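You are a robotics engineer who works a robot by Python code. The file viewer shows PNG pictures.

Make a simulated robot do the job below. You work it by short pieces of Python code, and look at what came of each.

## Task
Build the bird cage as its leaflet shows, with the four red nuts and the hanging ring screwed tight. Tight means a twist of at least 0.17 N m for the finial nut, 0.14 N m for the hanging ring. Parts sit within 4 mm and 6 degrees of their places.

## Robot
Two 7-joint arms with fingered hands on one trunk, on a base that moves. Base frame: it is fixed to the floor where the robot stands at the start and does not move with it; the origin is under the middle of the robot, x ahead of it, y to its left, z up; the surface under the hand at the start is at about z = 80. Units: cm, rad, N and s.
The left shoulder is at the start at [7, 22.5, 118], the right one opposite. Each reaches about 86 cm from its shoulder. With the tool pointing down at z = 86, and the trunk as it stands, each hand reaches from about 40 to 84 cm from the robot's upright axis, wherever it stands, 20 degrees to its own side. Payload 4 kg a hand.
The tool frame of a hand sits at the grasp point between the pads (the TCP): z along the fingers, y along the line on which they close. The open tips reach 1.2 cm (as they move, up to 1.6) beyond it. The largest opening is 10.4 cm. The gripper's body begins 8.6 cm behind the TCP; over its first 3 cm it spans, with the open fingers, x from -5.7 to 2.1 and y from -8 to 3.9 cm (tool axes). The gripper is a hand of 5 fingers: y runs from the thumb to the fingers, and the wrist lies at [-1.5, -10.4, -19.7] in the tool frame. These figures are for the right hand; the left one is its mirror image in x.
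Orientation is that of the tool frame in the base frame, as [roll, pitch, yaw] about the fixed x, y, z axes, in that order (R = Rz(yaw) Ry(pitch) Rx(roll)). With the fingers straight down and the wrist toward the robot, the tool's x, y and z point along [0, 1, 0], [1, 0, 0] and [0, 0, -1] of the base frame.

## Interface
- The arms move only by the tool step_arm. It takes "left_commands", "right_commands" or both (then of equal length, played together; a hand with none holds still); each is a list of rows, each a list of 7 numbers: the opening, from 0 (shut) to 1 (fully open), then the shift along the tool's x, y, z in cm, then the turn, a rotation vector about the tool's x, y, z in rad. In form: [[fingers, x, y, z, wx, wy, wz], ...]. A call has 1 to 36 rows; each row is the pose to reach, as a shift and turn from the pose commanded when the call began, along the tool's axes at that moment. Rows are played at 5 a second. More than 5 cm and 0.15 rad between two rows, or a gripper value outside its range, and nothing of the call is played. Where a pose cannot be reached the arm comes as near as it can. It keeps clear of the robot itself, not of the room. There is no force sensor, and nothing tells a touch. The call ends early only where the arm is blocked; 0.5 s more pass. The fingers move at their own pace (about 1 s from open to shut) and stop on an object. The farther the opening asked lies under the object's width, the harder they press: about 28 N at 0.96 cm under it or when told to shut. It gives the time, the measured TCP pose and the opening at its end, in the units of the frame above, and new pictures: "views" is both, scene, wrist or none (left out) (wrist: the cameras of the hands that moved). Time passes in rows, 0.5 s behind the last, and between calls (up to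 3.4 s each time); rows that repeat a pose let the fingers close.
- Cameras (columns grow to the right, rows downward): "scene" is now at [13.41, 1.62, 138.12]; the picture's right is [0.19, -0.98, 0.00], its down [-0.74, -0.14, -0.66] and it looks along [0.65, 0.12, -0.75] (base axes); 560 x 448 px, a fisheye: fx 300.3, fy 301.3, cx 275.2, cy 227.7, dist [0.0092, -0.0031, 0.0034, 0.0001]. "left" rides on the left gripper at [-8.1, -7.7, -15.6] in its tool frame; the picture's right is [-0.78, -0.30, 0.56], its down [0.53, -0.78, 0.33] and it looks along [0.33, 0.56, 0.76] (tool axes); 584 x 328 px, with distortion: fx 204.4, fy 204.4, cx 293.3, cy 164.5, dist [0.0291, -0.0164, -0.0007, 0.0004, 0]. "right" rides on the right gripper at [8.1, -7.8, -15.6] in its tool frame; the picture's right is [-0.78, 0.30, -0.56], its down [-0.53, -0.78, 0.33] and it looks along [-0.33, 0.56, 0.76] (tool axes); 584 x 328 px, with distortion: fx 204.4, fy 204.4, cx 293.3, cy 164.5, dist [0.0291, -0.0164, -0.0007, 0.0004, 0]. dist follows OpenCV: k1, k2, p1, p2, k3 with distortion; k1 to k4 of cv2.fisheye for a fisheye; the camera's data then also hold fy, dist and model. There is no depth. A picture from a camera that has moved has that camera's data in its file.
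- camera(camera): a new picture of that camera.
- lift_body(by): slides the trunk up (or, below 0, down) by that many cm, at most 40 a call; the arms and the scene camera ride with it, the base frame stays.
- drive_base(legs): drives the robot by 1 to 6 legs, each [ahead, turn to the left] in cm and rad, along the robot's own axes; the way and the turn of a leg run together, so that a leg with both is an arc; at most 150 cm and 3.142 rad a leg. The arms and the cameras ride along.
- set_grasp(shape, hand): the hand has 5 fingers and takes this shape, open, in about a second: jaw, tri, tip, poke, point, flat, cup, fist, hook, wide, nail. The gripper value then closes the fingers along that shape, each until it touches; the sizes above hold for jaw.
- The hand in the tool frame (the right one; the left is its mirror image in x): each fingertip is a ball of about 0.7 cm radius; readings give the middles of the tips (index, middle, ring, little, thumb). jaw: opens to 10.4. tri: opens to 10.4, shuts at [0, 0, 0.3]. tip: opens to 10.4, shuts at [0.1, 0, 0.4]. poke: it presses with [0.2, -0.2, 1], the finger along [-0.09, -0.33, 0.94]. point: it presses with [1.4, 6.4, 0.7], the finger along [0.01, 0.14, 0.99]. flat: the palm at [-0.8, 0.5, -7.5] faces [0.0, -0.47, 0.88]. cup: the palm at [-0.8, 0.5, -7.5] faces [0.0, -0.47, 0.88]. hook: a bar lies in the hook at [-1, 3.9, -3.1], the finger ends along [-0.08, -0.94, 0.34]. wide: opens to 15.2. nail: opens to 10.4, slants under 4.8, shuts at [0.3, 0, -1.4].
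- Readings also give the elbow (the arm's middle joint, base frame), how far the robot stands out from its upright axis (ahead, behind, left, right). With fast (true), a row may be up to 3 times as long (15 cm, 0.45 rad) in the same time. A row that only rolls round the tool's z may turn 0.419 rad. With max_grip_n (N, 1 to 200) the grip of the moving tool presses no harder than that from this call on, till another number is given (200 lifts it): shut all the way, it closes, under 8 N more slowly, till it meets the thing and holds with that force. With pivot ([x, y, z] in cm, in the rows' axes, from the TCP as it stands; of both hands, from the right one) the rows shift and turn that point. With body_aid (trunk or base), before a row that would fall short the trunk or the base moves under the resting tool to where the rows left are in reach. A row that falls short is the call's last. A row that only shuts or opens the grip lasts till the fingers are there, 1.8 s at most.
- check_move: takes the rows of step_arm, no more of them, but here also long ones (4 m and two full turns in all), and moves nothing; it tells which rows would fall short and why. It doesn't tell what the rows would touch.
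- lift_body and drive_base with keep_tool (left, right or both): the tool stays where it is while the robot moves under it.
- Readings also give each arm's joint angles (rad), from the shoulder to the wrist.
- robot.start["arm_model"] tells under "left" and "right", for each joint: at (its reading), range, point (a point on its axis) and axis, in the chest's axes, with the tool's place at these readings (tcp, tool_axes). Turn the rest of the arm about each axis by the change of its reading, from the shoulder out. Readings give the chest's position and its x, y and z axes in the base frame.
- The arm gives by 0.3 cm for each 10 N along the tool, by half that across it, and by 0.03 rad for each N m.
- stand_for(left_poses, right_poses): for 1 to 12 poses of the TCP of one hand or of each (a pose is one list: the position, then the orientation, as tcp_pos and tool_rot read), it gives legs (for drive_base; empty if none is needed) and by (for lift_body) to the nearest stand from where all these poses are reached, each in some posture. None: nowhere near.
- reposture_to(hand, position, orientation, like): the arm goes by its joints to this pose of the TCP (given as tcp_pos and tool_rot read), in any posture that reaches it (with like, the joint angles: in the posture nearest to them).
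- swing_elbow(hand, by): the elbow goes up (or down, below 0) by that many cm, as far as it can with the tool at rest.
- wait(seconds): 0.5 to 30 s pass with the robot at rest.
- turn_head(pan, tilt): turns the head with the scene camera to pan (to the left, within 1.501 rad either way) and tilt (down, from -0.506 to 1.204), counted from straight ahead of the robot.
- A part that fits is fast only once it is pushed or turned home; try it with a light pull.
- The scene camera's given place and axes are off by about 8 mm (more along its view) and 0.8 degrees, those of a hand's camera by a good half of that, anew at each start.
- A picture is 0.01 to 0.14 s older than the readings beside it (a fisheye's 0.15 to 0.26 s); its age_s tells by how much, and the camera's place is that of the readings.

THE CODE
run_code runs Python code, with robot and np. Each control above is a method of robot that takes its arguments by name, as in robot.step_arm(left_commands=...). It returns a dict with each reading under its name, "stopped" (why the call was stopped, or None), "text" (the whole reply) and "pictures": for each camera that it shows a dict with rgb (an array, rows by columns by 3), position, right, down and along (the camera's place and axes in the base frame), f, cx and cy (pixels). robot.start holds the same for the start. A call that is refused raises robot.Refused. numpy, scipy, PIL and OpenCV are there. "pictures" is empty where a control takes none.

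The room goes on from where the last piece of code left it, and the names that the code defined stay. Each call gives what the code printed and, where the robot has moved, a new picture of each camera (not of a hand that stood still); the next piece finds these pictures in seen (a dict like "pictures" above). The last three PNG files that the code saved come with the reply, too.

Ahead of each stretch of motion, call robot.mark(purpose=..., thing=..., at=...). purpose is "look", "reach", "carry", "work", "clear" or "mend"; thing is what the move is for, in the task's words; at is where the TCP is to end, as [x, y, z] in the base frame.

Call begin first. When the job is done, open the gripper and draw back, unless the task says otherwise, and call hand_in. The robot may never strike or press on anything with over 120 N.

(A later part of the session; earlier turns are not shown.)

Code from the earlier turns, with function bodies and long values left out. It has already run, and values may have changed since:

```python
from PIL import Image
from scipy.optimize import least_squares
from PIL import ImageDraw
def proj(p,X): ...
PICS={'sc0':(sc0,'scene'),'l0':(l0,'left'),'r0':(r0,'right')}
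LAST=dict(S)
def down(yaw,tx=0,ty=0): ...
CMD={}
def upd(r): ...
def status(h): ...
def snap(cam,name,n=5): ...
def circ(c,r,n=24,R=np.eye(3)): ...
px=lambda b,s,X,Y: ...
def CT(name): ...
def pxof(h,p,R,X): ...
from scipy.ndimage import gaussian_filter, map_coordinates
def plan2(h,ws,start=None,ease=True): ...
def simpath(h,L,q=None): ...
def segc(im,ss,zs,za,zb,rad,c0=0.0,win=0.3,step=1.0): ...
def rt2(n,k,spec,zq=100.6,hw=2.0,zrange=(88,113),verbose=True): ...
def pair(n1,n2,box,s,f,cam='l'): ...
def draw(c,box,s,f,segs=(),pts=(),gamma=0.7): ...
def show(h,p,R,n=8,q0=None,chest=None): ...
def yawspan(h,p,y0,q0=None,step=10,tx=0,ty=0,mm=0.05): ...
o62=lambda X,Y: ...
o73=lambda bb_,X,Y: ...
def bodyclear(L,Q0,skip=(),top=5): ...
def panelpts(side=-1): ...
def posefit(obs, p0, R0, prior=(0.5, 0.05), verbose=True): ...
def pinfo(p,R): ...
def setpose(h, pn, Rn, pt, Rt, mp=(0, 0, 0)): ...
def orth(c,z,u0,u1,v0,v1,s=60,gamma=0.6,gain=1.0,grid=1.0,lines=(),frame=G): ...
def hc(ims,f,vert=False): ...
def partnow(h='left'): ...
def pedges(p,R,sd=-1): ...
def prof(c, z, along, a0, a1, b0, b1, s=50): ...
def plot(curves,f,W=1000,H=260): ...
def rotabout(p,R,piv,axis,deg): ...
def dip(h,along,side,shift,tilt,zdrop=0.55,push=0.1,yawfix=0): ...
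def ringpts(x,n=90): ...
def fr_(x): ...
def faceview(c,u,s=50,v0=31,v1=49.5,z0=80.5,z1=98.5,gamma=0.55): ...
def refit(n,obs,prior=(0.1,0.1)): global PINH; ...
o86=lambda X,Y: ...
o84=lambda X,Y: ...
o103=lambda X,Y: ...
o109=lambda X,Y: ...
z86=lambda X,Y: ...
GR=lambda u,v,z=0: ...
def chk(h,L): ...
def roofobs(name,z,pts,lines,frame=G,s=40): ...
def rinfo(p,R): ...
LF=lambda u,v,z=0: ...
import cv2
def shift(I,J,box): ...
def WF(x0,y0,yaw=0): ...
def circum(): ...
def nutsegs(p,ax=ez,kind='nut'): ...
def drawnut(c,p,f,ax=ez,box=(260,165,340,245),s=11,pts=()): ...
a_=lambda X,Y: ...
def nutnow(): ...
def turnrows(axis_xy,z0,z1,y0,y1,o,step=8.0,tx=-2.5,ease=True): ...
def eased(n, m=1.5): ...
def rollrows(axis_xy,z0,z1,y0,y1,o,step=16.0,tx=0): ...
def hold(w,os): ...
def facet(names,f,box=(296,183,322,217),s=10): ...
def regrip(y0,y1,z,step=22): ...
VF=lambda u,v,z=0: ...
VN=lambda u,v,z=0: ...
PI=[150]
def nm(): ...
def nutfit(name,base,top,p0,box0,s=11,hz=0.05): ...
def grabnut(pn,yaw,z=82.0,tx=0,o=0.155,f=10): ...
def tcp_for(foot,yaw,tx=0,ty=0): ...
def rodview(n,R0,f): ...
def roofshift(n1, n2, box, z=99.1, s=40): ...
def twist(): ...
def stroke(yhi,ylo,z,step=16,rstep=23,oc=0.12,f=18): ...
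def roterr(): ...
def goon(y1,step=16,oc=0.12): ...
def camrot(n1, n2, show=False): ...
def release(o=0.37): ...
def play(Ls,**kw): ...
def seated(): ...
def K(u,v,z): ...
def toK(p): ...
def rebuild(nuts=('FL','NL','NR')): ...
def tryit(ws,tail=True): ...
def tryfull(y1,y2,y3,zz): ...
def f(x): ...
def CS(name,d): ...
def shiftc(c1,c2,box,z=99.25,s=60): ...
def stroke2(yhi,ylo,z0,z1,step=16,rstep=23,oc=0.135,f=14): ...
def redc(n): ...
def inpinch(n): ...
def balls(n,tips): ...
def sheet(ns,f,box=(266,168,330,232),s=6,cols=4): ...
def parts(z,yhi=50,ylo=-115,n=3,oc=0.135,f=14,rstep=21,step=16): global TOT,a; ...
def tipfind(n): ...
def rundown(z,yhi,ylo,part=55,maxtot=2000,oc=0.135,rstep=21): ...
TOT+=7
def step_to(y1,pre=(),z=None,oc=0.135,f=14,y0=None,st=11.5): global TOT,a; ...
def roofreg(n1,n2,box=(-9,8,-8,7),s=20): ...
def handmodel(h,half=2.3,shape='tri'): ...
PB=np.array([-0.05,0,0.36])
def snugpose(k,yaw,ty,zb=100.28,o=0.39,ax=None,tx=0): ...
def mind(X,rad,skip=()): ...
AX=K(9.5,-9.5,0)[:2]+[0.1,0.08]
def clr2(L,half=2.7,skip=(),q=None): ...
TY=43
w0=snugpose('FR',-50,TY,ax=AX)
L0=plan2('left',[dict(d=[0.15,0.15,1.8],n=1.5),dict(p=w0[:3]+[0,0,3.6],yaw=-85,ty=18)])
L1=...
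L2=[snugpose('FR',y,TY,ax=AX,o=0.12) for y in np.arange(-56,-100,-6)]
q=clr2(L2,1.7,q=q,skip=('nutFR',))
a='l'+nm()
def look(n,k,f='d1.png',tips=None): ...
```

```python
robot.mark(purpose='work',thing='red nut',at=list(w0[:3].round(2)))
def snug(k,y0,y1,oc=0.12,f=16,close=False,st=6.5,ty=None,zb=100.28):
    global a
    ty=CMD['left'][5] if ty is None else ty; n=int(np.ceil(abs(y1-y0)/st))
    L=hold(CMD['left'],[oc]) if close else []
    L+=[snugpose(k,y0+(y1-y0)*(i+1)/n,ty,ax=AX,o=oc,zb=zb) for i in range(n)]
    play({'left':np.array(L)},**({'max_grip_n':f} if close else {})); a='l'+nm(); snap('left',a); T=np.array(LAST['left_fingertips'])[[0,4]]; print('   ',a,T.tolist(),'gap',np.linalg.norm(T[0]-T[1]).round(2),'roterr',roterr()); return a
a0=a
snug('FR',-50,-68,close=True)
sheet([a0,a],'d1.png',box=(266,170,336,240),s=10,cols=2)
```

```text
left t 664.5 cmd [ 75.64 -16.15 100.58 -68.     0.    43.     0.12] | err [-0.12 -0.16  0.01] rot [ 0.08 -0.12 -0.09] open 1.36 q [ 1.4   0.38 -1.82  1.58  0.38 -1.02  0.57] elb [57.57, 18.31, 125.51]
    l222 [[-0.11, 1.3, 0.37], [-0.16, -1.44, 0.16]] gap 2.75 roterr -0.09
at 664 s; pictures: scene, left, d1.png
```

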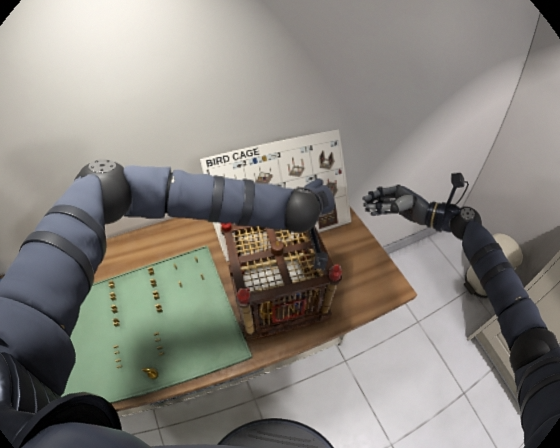

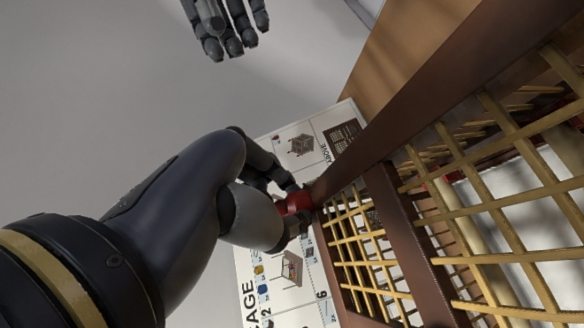

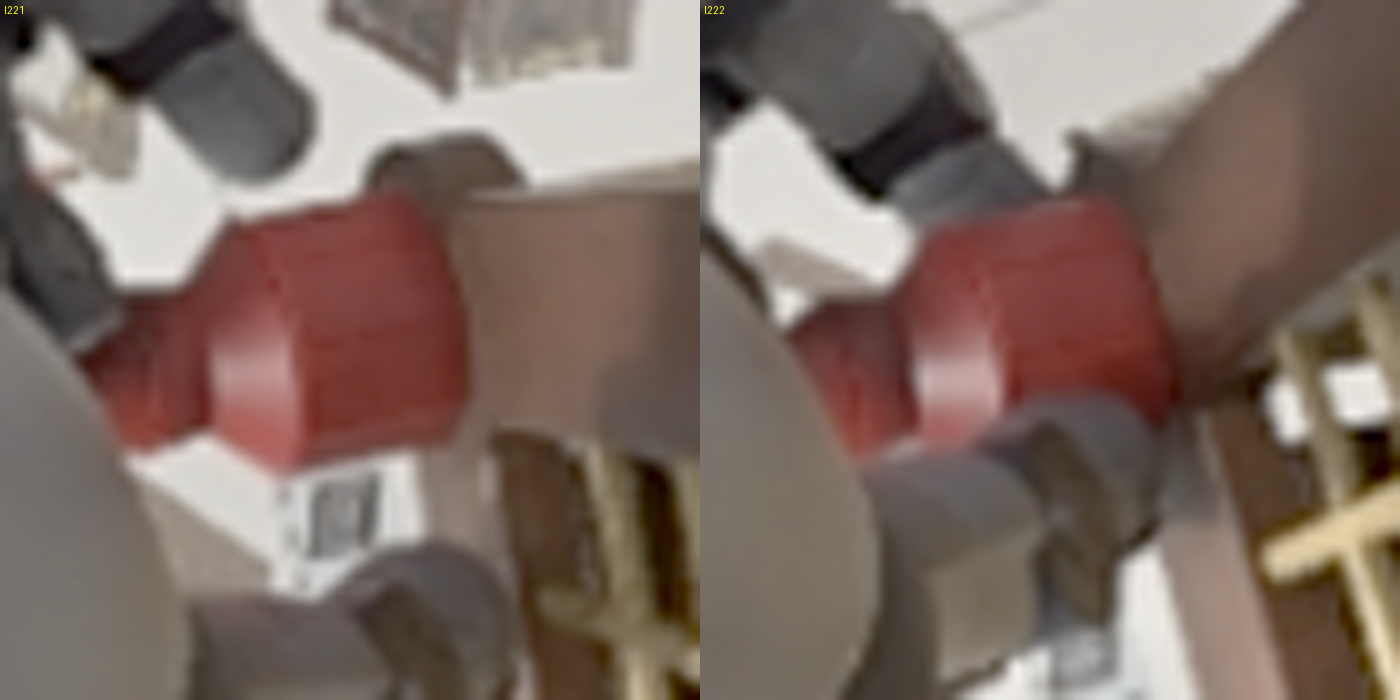

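```python
def unwrap(n,P,r=1.2,s=5,h0=-0.3,h1=2.0,th=None):
    c=CT(n); d=c['position']-P; t0=np.degrees(np.arctan2(d[1],d[0]))
    if th is None: th=t0
    ts=np.arange(th-100,th+100,1/s); hs=np.arange(h1,h0,-0.02); Tg,Hg=np.meshgrid(np.radians(ts),hs)
    X=np.c_[P[0]+r*np.cos(Tg).ravel(),P[1]+r*np.sin(Tg).ravel(),P[2]+Hg.ravel()]; uv=proj(c,X)
    im=np.stack([map_coordinates(c['rgb'][...,k].astype(float),[uv[:,1],uv[:,0]],order=3,mode='nearest') for k in range(3)],-1).reshape(Tg.shape+(3,))
    g=im.sum(2); band=g[(hs>0.25)&(hs<1.25)].mean(0)
    im=np.clip(im/np.percentile(im[(hs>0.25)&(hs<1.25)][:,200:800,0],70)*0.6,0,1)
    hp=band-cv2.GaussianBlur(band[None],(0,0),60)[0]
    I=Image.fromarray((np.vstack([im,np.repeat(np.repeat(np.clip(0.5+hp/np.median(band)*5,0,1)[None,:,None],3,2),50,0)])*255).astype(np.uint8)); D=ImageDraw.Draw(I)
    for t in np.arange(np.ceil(ts[0]/10)*10,ts[-1],10): x=(t-ts[0])*s; D.line([(x,0),(x,8)],fill='yellow'); D.text((x-8,9),'%d'%t,fill='yellow')
    D.text((3,30),n,fill='cyan'); return I
def vs(ims,f):
    W=Image.new('RGB',(max(i.size[0] for i in ims),sum(i.size[1]+4 for i in ims))); y=0
    for i in ims: W.paste(i,(0,y)); y+=i.size[1]+4
    W.save(f)
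def nutpos(n,p_up,p_foot,box0=(266,170),s=10):
    # nut place from a point on its upper silhouette edge and one on its foot's front edge (distance from the camera kept)
    c=CT(n); w=PICS[n][0]['cmd']['left']; P0=w[:3]+down(*w[3:6])@PB; P0[2]=99.4
    d=P0-c['position']; d[2]=0; d/=np.linalg.norm(d); e=np.cross([0,0,1],d)
    u1=np.array(px(box0,s,*p_up)); u2=np.array(px(box0,s,*p_foot))
    def f(x):
        P=P0+e*x[0]+[0,0,x[1]]; A=proj(c,np.array([P-e*1.2+[0,0,0.2],P-e*1.2+[0,0,1.3]])); t=(A[1]-A[0])/np.linalg.norm(A[1]-A[0]); r1=t[0]*(u1-A[0])[1]-t[1]*(u1-A[0])[0]
        Q=proj(c,np.array([P+1.2*(-d*np.cos(t_)+e*np.sin(t_)) for t_ in np.linspace(-1.2,1.2,60)])); j=np.abs(Q[:,1]-u2[1]).argmin()
        return [r1,Q[j,0]-u2[0]]
    x=least_squares(f,[0,0],diff_step=None,x_scale=0.1).x; return P0+e*x[0]+[0,0,x[1]]
P1=nutpos('l221',(310,208),(468,340)); P2=nutpos('l222',(1010-700,212),(1168-700,340)); print(P1,P2)
vs([unwrap('l221',P1,th=190),unwrap('l222',P2,th=190)],'d1.png')
```

```text
[ 75.86 -16.15  99.41] [ 75.84 -16.11  99.42]
at 664 s; pictures: d1.png
```

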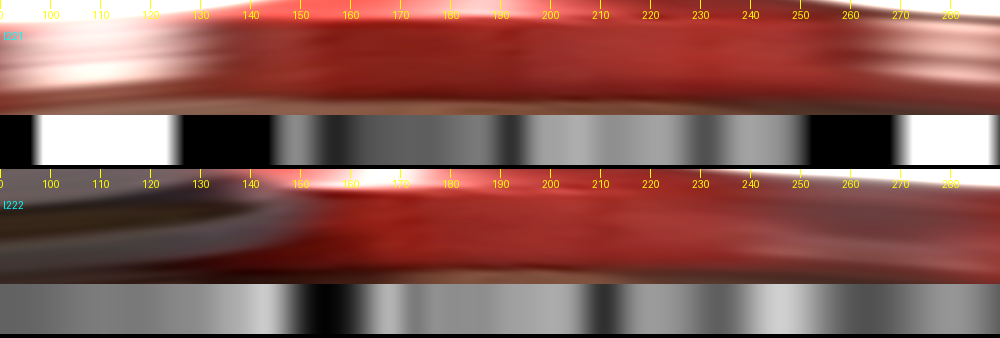

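```python
def autonut(n):
    # nut place from its red silhouette: upper edge and foot edge
    im=PICS[n][0]['rgb'].astype(np.float32)[170:240,266:336]; sub=cv2.resize(im,None,fx=10,fy=10,interpolation=cv2.INTER_CUBIC)
    m=((sub[...,0]>1.75*sub[...,1])&(sub[...,0]>1.6*sub[...,2])&(sub[...,1]<1.3*sub[...,2]+4)).astype(np.uint8)
    m=cv2.morphologyEx(m,cv2.MORPH_OPEN,np.ones((9,9),np.uint8)); nl,lab,st,_=cv2.connectedComponentsWithStats(m); k=1+st[1:,4].argmax(); m=lab==k
    ys,xs=np.nonzero(m); xr=xs.max(); yr=ys[xs>xr-3].mean(); xc=int(xr-110); yt=ys[xs==xc].min()
    return nutpos(n,(xc,yt),(xr,yr))
print(autonut('l221'),autonut('l222'))
snug('FR',-68,-98)
vs([unwrap(n,autonut(n),th=175) for n in ('l221','l222',a)],'d1.png'); print(autonut(a))
sheet(['l222',a],'d2.png',box=(266,170,336,240),s=10,cols=2)
```

```text
[ 75.86 -16.17  99.36] [ 75.86 -15.58  98.6 ]
left t 665.9 cmd [ 75.63 -16.05 100.58 -98.     0.    43.     0.12] | err [-0.15 -0.06  0.  ] rot [ 0.21  0.11 -0.13] open 1.4 q [ 1.52  0.52 -1.99  1.59  0.53 -0.39  0.21] elb [57.81, 23.16, 129.2]
    l223 [[-0.04, 1.39, 0.39], [0.01, -1.37, 0.22]] gap 2.77 roterr -0.13
[ 75.77 -16.19  98.77]
at 666 s; pictures: scene, left, d1.png, d2.png
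```

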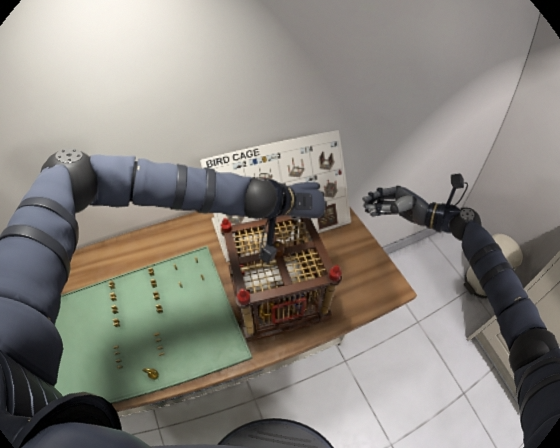

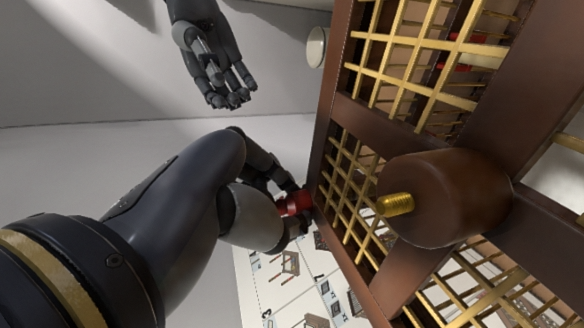

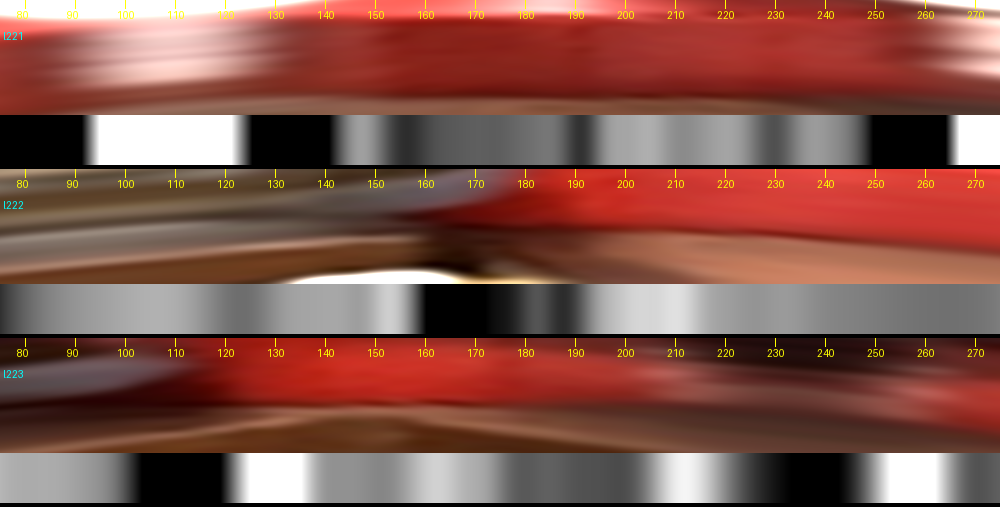

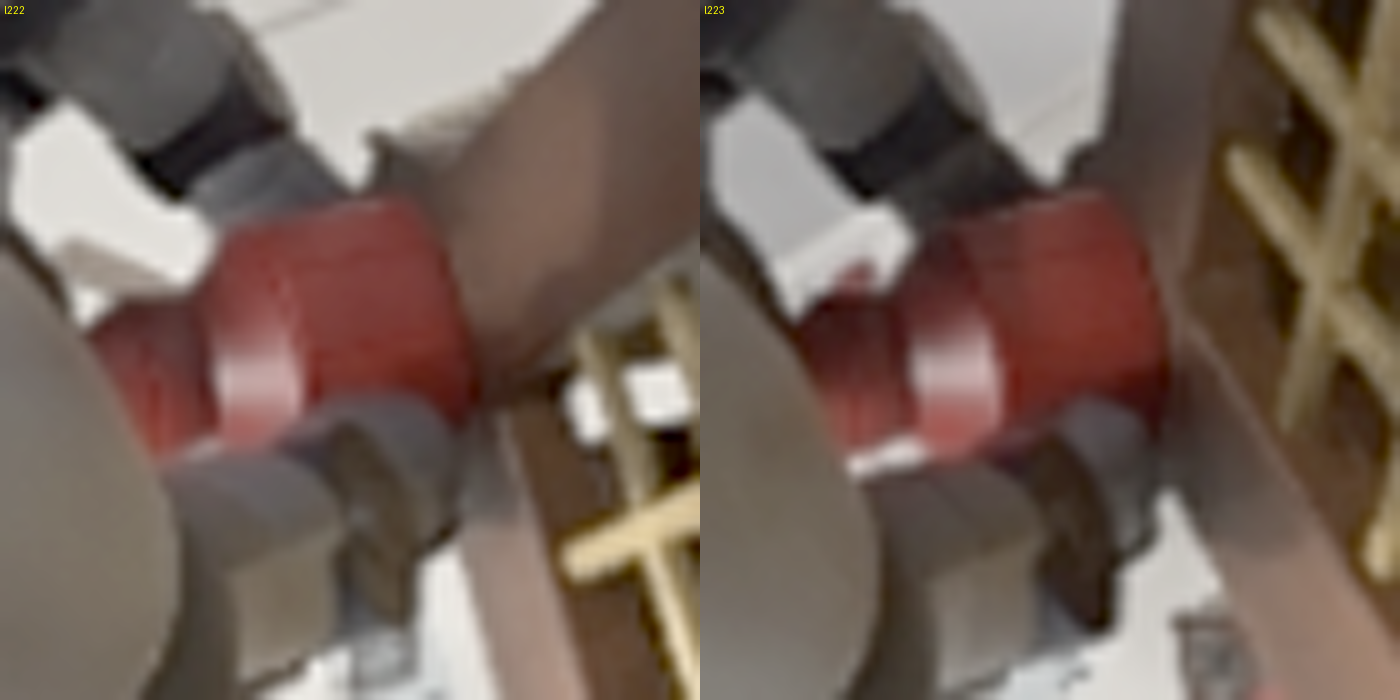

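```python
P3=nutpos('l223',(1010-700,208),(1168-700,340)); print(P3)
def ring_(P,r,col,n=48):
    Q=circ(P,r,n+1,np.eye(3)); return [(Q[i],Q[i+1],col) for i in range(0,n-1,2)]
ims=[]
for n,P in (('l221',P1),('l223',P3)):
    S=ring_(np.r_[P[:2],99.3],1.55,'lime')+ring_(P,1.22,'cyan')+ring_(P+[0,0,1.6],1.22,'yellow')
    draw(CT(n),(290,176,330,222),18,'t.png',S,[],gamma=0.5); ims.append(Image.open('t.png').copy())
hc(ims,'d1.png')
ims=[]
for n,P in (('l221',P1),('l223',P3)):
    draw(CT(n),(290,176,330,222),18,'t.png',[],[],gamma=0.5); ims.append(Image.open('t.png').copy())
hc(ims,'d2.png')
```

```text
[ 75.8  -16.14  99.41]
at 666 s; pictures: d1.png, t.png, d2.png
```

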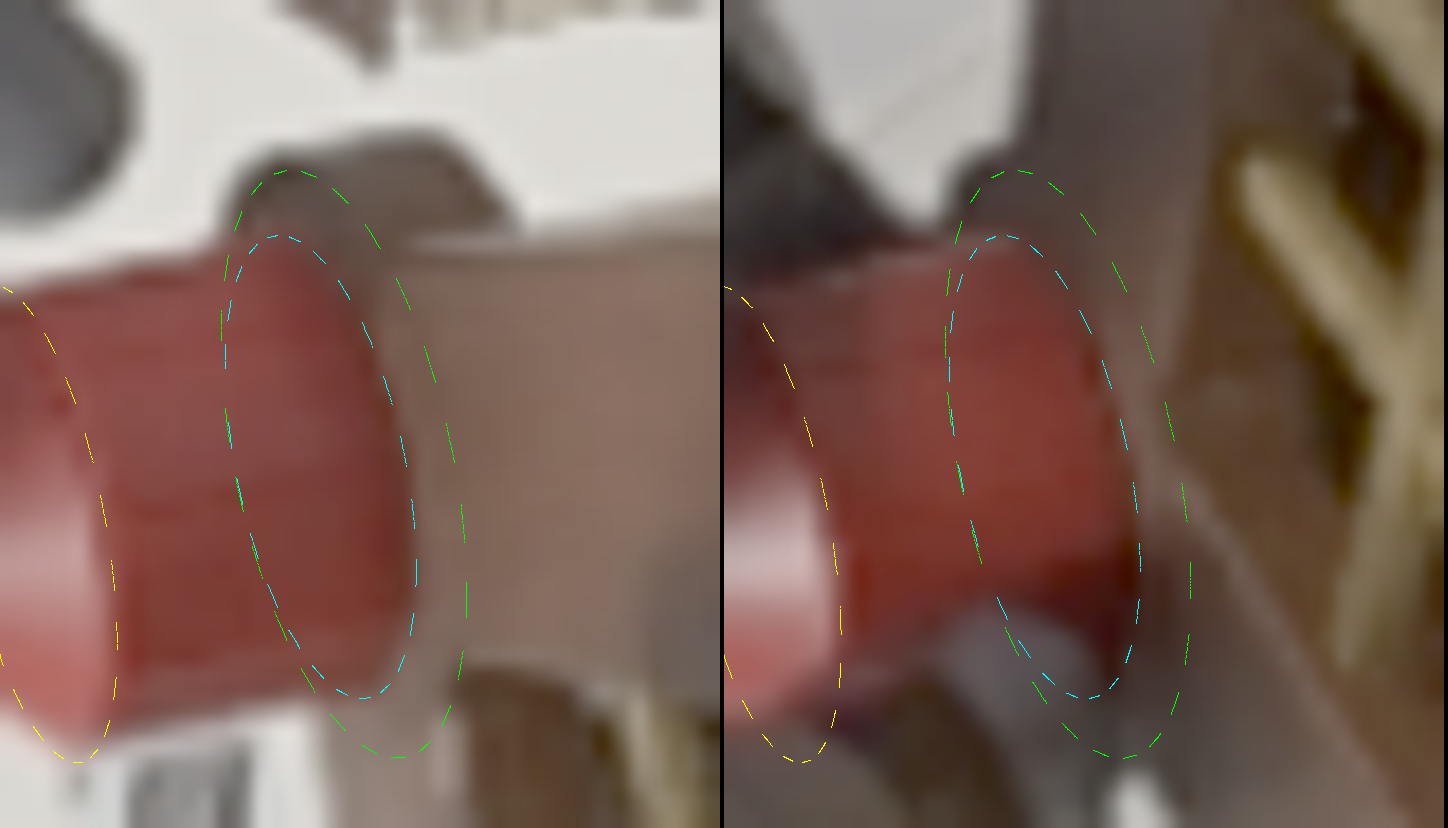

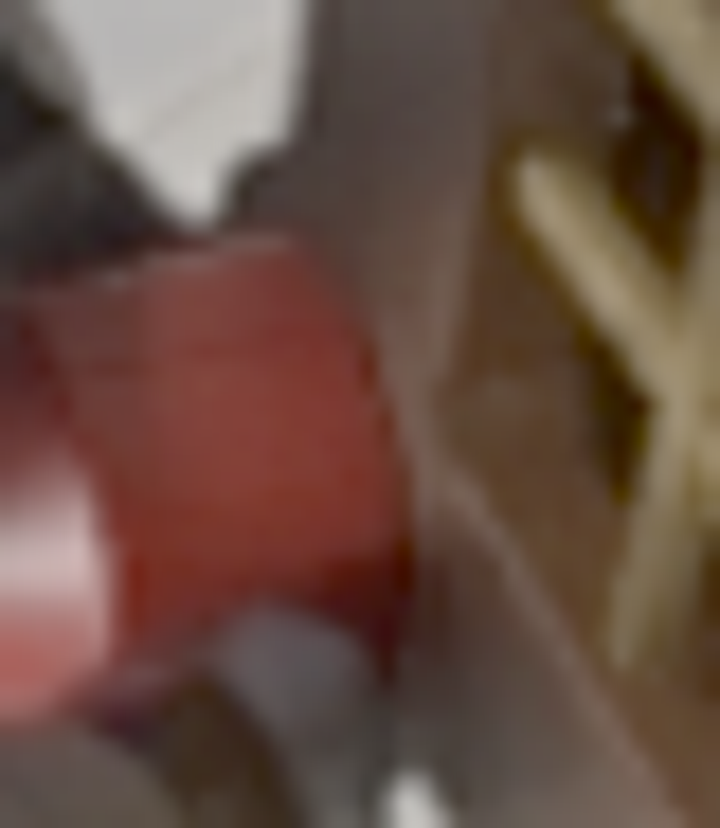

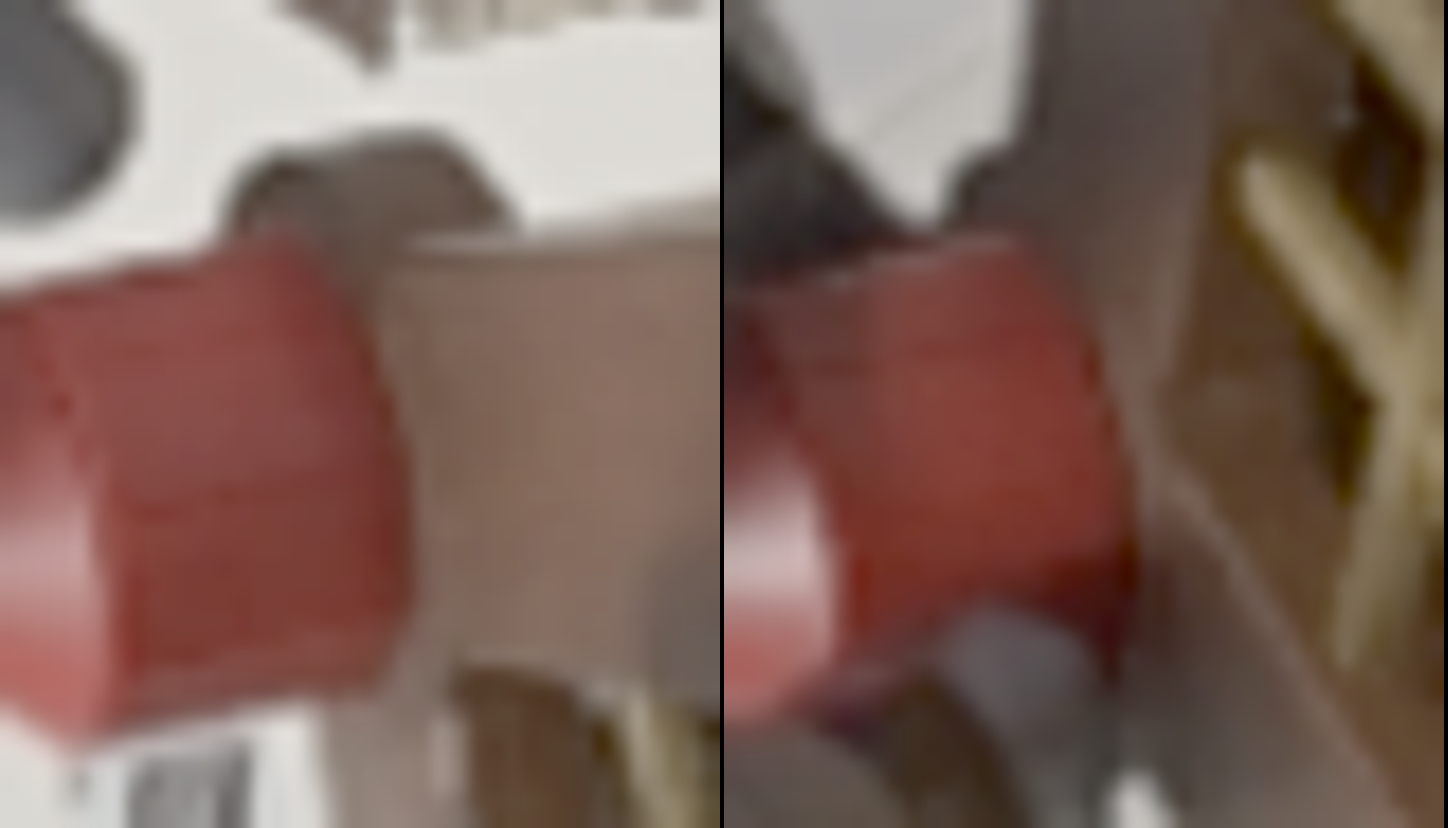

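```python
def back(k,y1,o=0.42,ty=None,zb=100.28):
    w=CMD['left']; ty=w[5] if ty is None else ty; n=int(np.ceil(abs(y1-w[3])/8.3))
    return hold(w,[0.38])+[snugpose(k,w[3]+(y1-w[3])*(i+1)/n,w[5]+(ty-w[5])*(i+1)/n,ax=AX,o=o,zb=zb) for i in range(n)]
Lb=back('FR',-26); q=clr2(Lb,skip=('nutFR',)); chk('left',Lb)
play({'left':np.array(Lb)}); a0='l'+nm(); snap('left',a0)
snug('FR',-26,-62,close=True,st=7.3)
sheet([a0,a],'d2.png',box=(266,170,336,240),s=10,cols=2)
```

```text
worst (np.float64(1.37), np.str_('nutNR'), 5, array([ -8.6,  -8.4, -16.6])) margin 0.4 ikerr 0.0 j6 [-1.61 -0.4 ] wrist-sh 47 q [ 1.2   0.03 -1.5   1.13  0.27 -1.61  0.73]
every row is in reach
left fingertips at the last pose, as now bent (base frame): [[77.0, -16.7, 100.2], [74.0, -19.0, 105.1], [74.0, -18.3, 106.8], [74.2, -17.8, 108.0], [74.5, -15.6, 100.4]]
left t 669.0 cmd [ 75.75 -16.26 100.58 -26.     0.    43.     0.42] | err [-0.1  -0.07 -0.21] rot [ 0.1  -0.12  0.17] open 4.42 q [ 1.32  0.02 -1.69  1.14  0.46 -1.58  0.85] elb [55.23, 6.92, 122.74]
left t 671.3 cmd [ 75.65 -16.17 100.58 -62.     0.    43.     0.12] | err [-0.21  0.   -0.12] rot [ 0.41 -0.01 -0.16] open 1.81 q [ 1.39  0.33 -1.8   1.55  0.39 -1.13  0.6 ] elb [57.65, 16.58, 125.25]
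    l225 [[-0.1, 1.27, 0.3], [0.03, -1.55, 0.27]] gap 2.82 roterr -0.16
at 671 s; pictures: scene, left, d2.png
```

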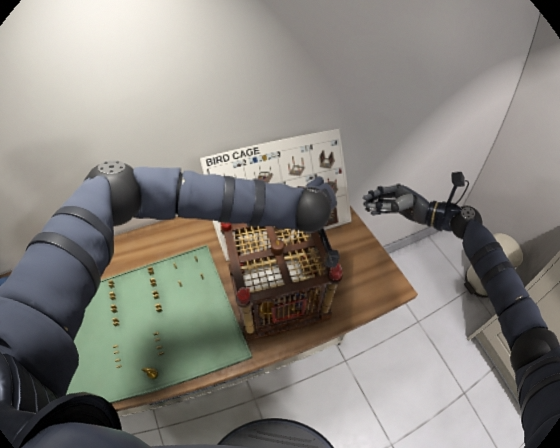

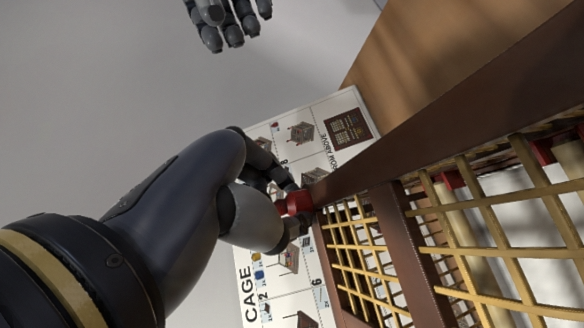

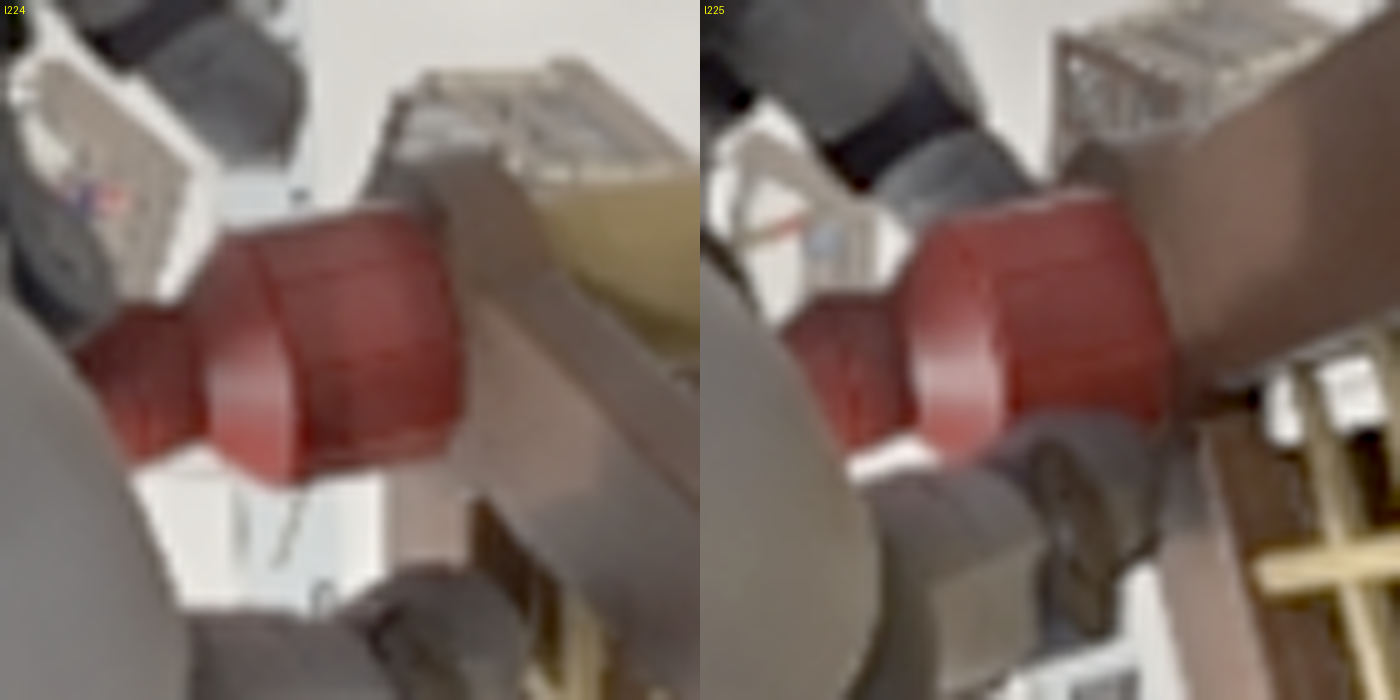

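```python
def tw2():
    T=np.array(LAST['left_fingertips']); d=T[0]-T[4]; return round(float(d[0]),2),round(float(d[2]),2)
def snugloop(k,yhi,ylo,nparts=2,maxn=4,f=16,oc=0.12,thr=0.3):
    global TOT
    for i in range(maxn):
        y=CMD['left'][3]; cl=False
        if y<=ylo+1:
            play({'left':np.array(back(k,yhi))}); y=yhi; cl=True
        elif CMD['left'][6]>0.3: cl=True
        d=(yhi-ylo)/nparts; y1=max(ylo,y-d); snug(k,y,y1,close=cl,st=7.3,f=f,oc=oc); TOT+=y-y1; print('    tot',TOT,'twist',tw2())
        if tw2()[0]>thr: return True
    return False
TOT=1569
print(snugloop('FR',-26,-98,maxn=3))
sheet(['l%d'%i for i in range(225,PI[0]+1)],'d2.png',box=(266,170,336,240),s=7,cols=3)
```

```text
left t 672.8 cmd [ 75.63 -16.05 100.58 -98.     0.    43.     0.12] | err [-0.2  -0.12  0.02] rot [ 0.19 -0.29 -0.26] open 1.29 q [ 1.51  0.53 -1.97  1.59  0.54 -0.41  0.17] elb [57.49, 23.51, 128.92]
    l226 [[-0.03, 1.37, 0.44], [-0.15, -1.29, 0.29]] gap 2.67 roterr -0.26
    tot 1605.0 twist (0.12, 0.15)
left t 676.2 cmd [ 75.75 -16.26 100.58 -26.     0.    43.     0.42] | err [-0.07 -0.12 -0.11] rot [ 0.2  -0.17  0.17] open 4.45 q [ 1.32  0.02 -1.69  1.14  0.46 -1.58  0.84] elb [55.28, 6.93, 123.08]
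left t 678.5 cmd [ 75.65 -16.17 100.58 -62.     0.    43.     0.12] | err [-0.15 -0.02 -0.06] rot [ 0.46 -0.11 -0.16] open 2.11 q [ 1.37  0.34 -1.77  1.55  0.38 -1.13  0.58] elb [57.82, 17.04, 124.51]
    l227 [[-0.08, 1.39, 0.29], [-0.06, -1.31, 0.2]] gap 2.7 roterr -0.16
    tot 1641.0 twist (-0.02, 0.09)
left t 680.2 cmd [ 75.63 -16.05 100.58 -98.     0.    43.     0.12] | err [-0.05 -0.04 -0.02] rot [ 0.27 -0.36  0.05] open 1.92 q [ 1.49  0.54 -1.94  1.59  0.54 -0.42  0.15] elb [57.5, 23.25, 128.71]
    l228 [[-0.12, 1.47, 0.39], [-0.21, -1.32, 0.19]] gap 2.8 roterr 0.05
    tot 1677.0 twist (0.09, 0.2)
False
at 680 s; pictures: scene, left, d2.png
```

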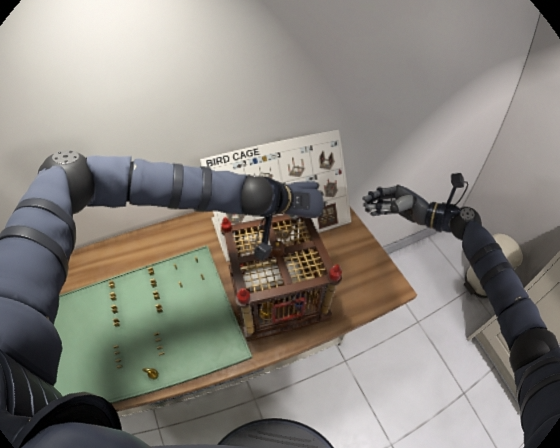

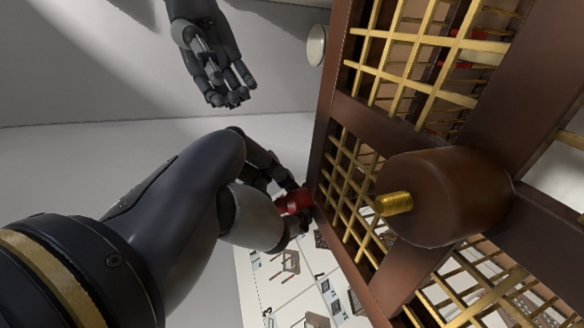

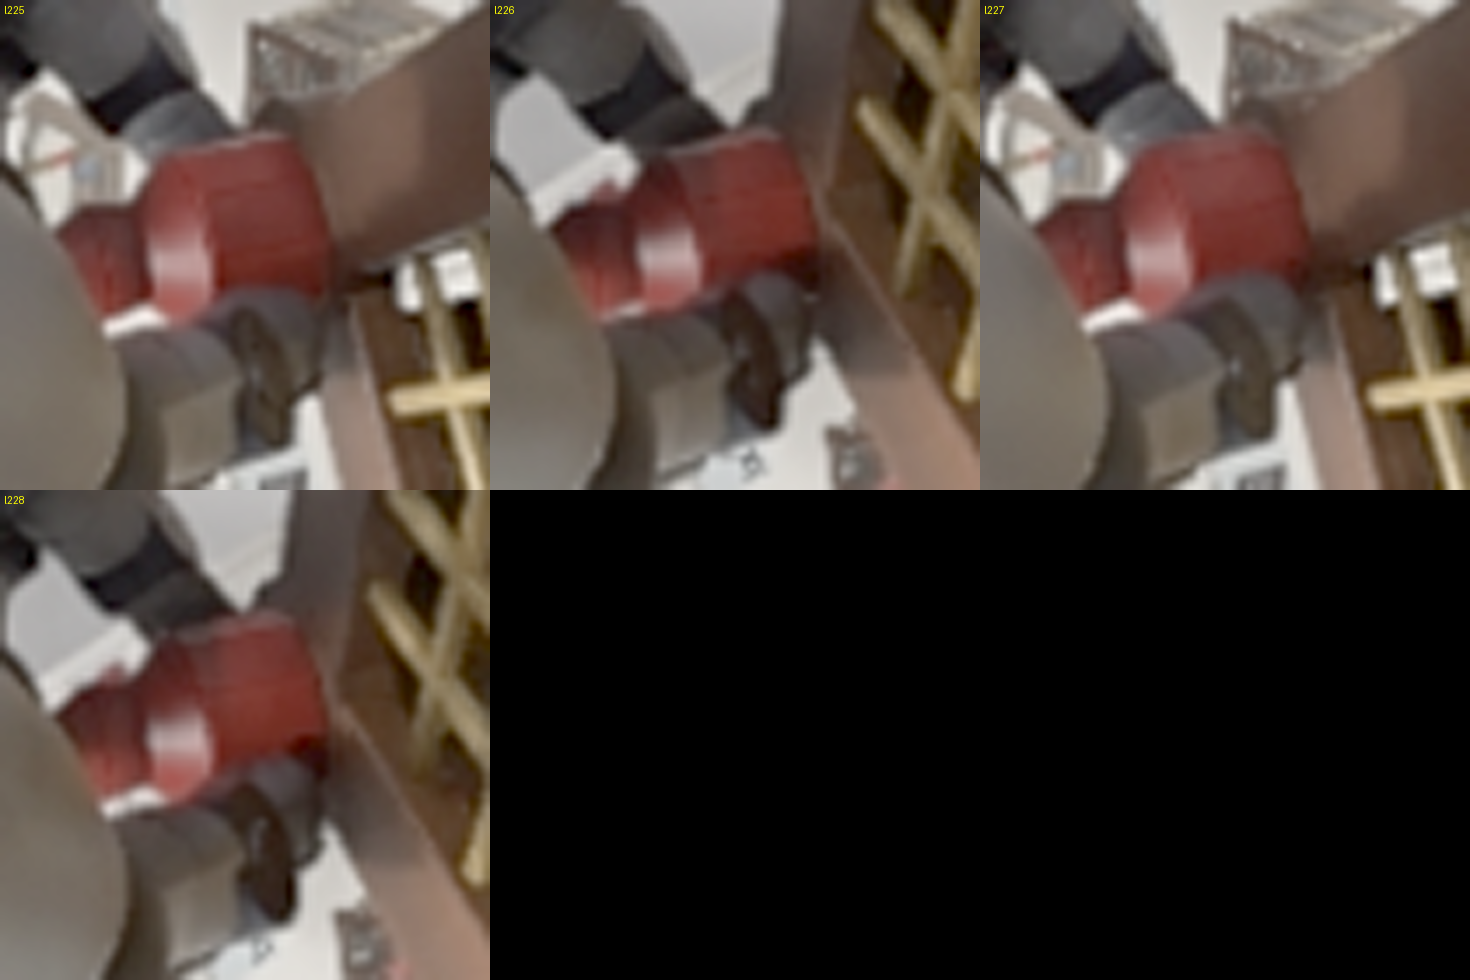

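```python
play({'left':np.array(back('FR',-26))}); a0='l'+nm(); snap('left',a0)
snug('FR',-26,-44,close=True,st=7.3); a1=a; print(tw2())
def nutpos2(n):
    # nut place from red-minus-green edges: upper silhouette edge and foot edge
    im=PICS[n][0]['rgb'].astype(np.float32)[170:240,266:336]; sub=cv2.resize(im,None,fx=10,fy=10,interpolation=cv2.INTER_CUBIC)
    red=(sub[...,0]-0.5*sub[...,1]-0.5*sub[...,2])/(sub.sum(2)+15); red=cv2.GaussianBlur(red,(0,0),4)
    col=red[140:300,340:380].mean(1); yt=140+np.argmax(np.gradient(col))
    row=red[yt+95:yt+135,400:540].mean(0); xr=400+np.argmin(np.gradient(row))
    return nutpos(n,(360,yt),(xr,yt+115))
for n in ('l221','l222','l223',a0,a1): print(n,nutpos2(n))
vs([unwrap(n,nutpos2(n),th=205) for n in ('l224',a0,a1)]+[unwrap(n,nutpos2(n),th=205-36) for n in ('l223','l226','l228')],'d1.png')
sheet([a0,a1],'d2.png',box=(266,170,336,240),s=10,cols=2)
```

```text
left t 683.9 cmd [ 75.75 -16.26 100.58 -26.     0.    43.     0.42] | err [-0.04 -0.07 -0.18] rot [ 0.32  0.06 -0.16] open 4.31 q [ 1.3   0.02 -1.65  1.13  0.42 -1.58  0.81] elb [55.13, 7.17, 122.3]
left t 685.8 cmd [ 75.69 -16.23 100.58 -44.     0.    43.     0.12] | err [-0.01  0.05  0.1 ] rot [ 0.36 -0.08 -0.16] open 1.92 q [ 1.33  0.19 -1.71  1.39  0.4  -1.4   0.71] elb [57.0, 11.82, 123.31]
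    l230 [[-0.09, 1.27, 0.28], [-0.14, -1.38, 0.17]] gap 2.65 roterr -0.16
(0.05, 0.11)
l221 [ 75.85 -16.11  99.41]
l222 [ 75.84 -16.03  99.4 ]
l223 [ 75.75 -16.21  99.44]
l229 [ 75.8  -16.03  99.44]
l230 [ 75.85 -16.09  99.36]
at 686 s; pictures: scene, left, d1.png, d2.png
```

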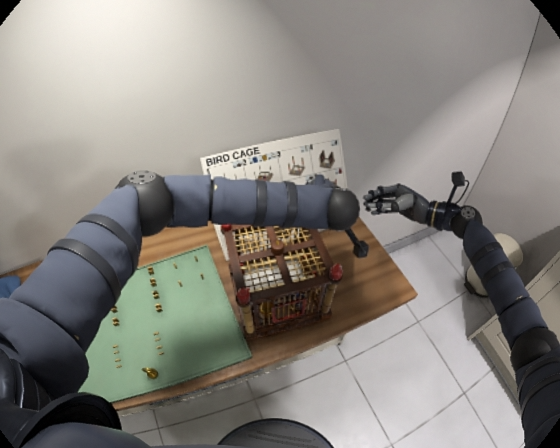

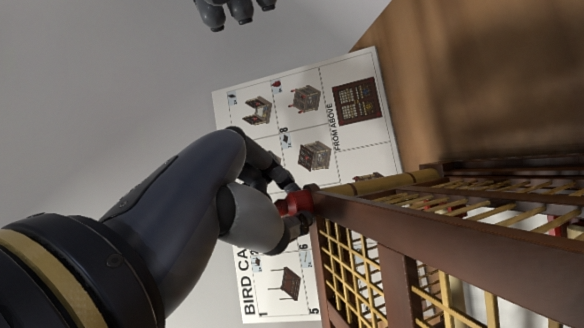

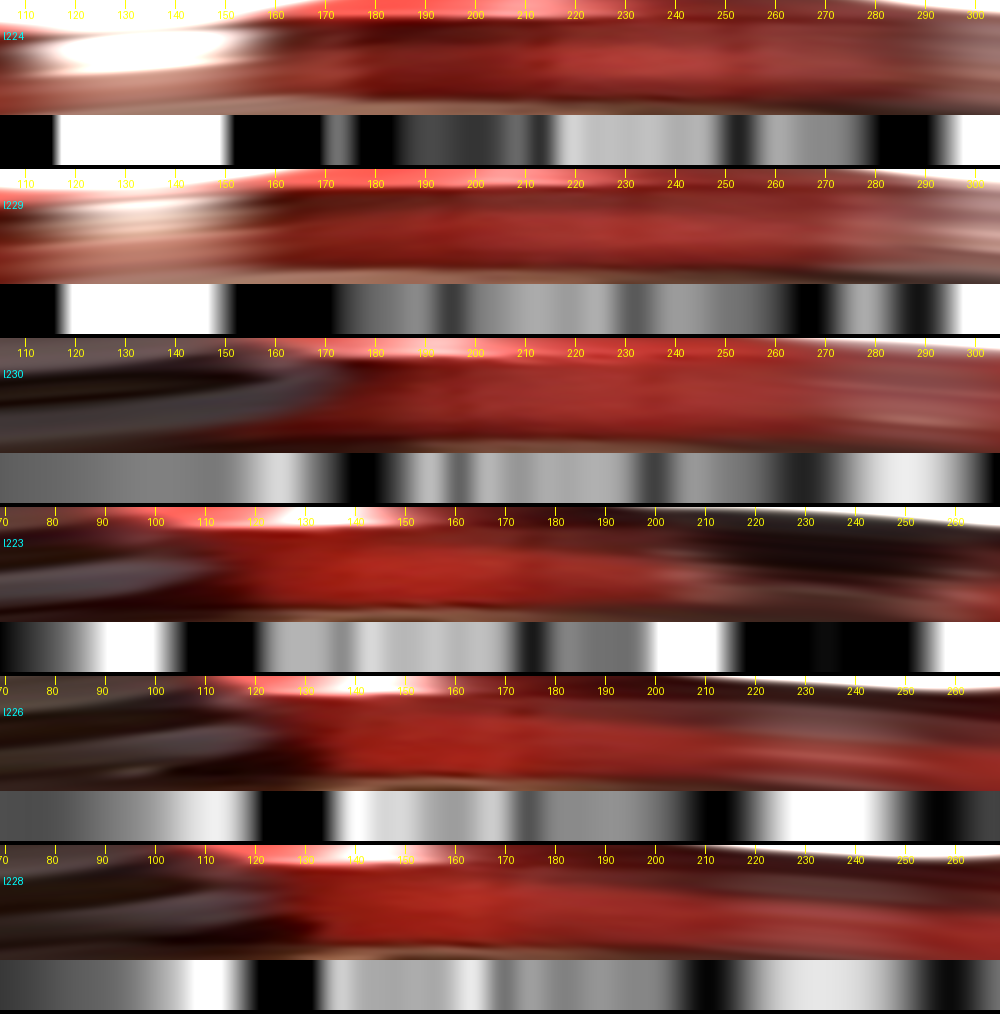

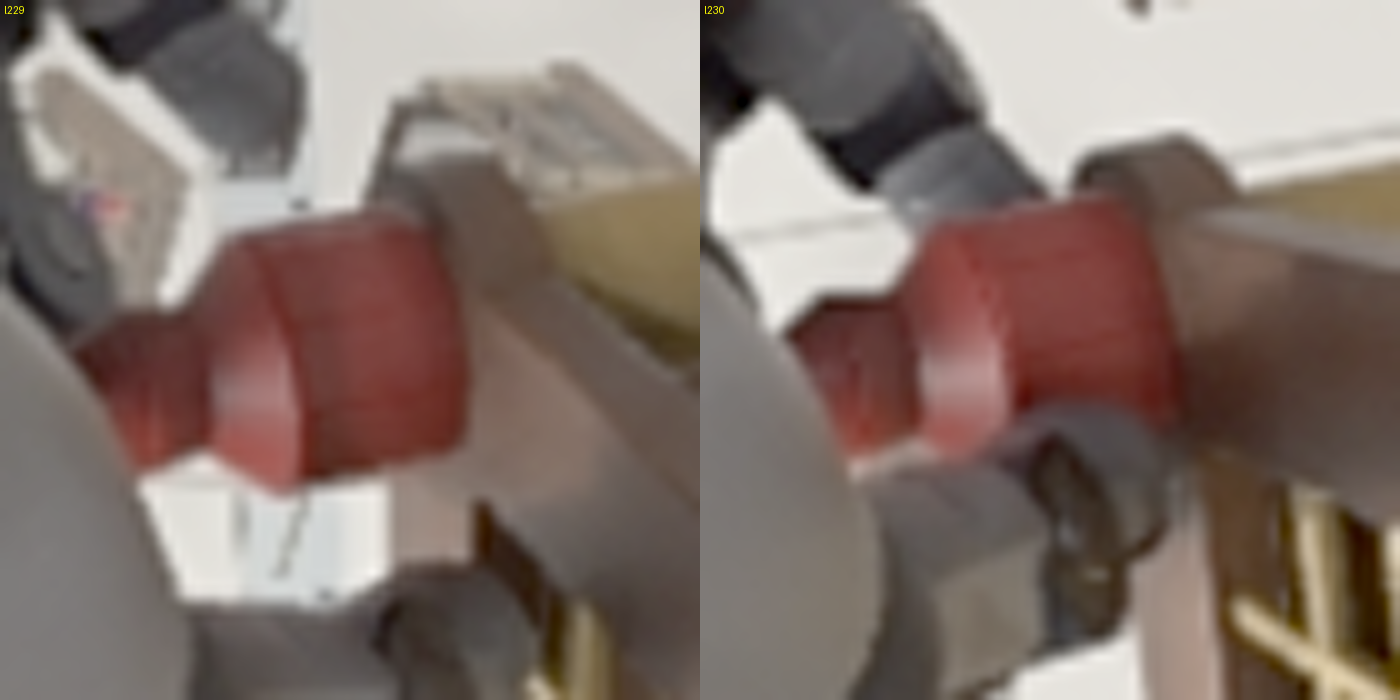

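```python
snug('FR',-44,-62,close=True,oc=0.0,f=20,st=6); print(tw2())
vs([unwrap(n,nutpos2(n),th=195) for n in ('l229','l230',a)],'d1.png')
sheet([a1,a],'d2.png',box=(266,170,336,240),s=10,cols=2)
```

```text
left t 687.1 cmd [ 75.65 -16.17 100.58 -62.     0.    43.     0.  ] | err [-0.15  0.01 -0.01] rot [ 0.13 -0.1  -0.15] open 1.62 q [ 1.35  0.34 -1.75  1.55  0.37 -1.13  0.58] elb [57.51, 17.25, 124.48]
    l231 [[-0.11, 1.39, 0.43], [-0.21, -1.31, 0.24]] gap 2.71 roterr -0.15
(0.1, 0.19)
at 687 s; pictures: scene, left, d1.png, d2.png
```

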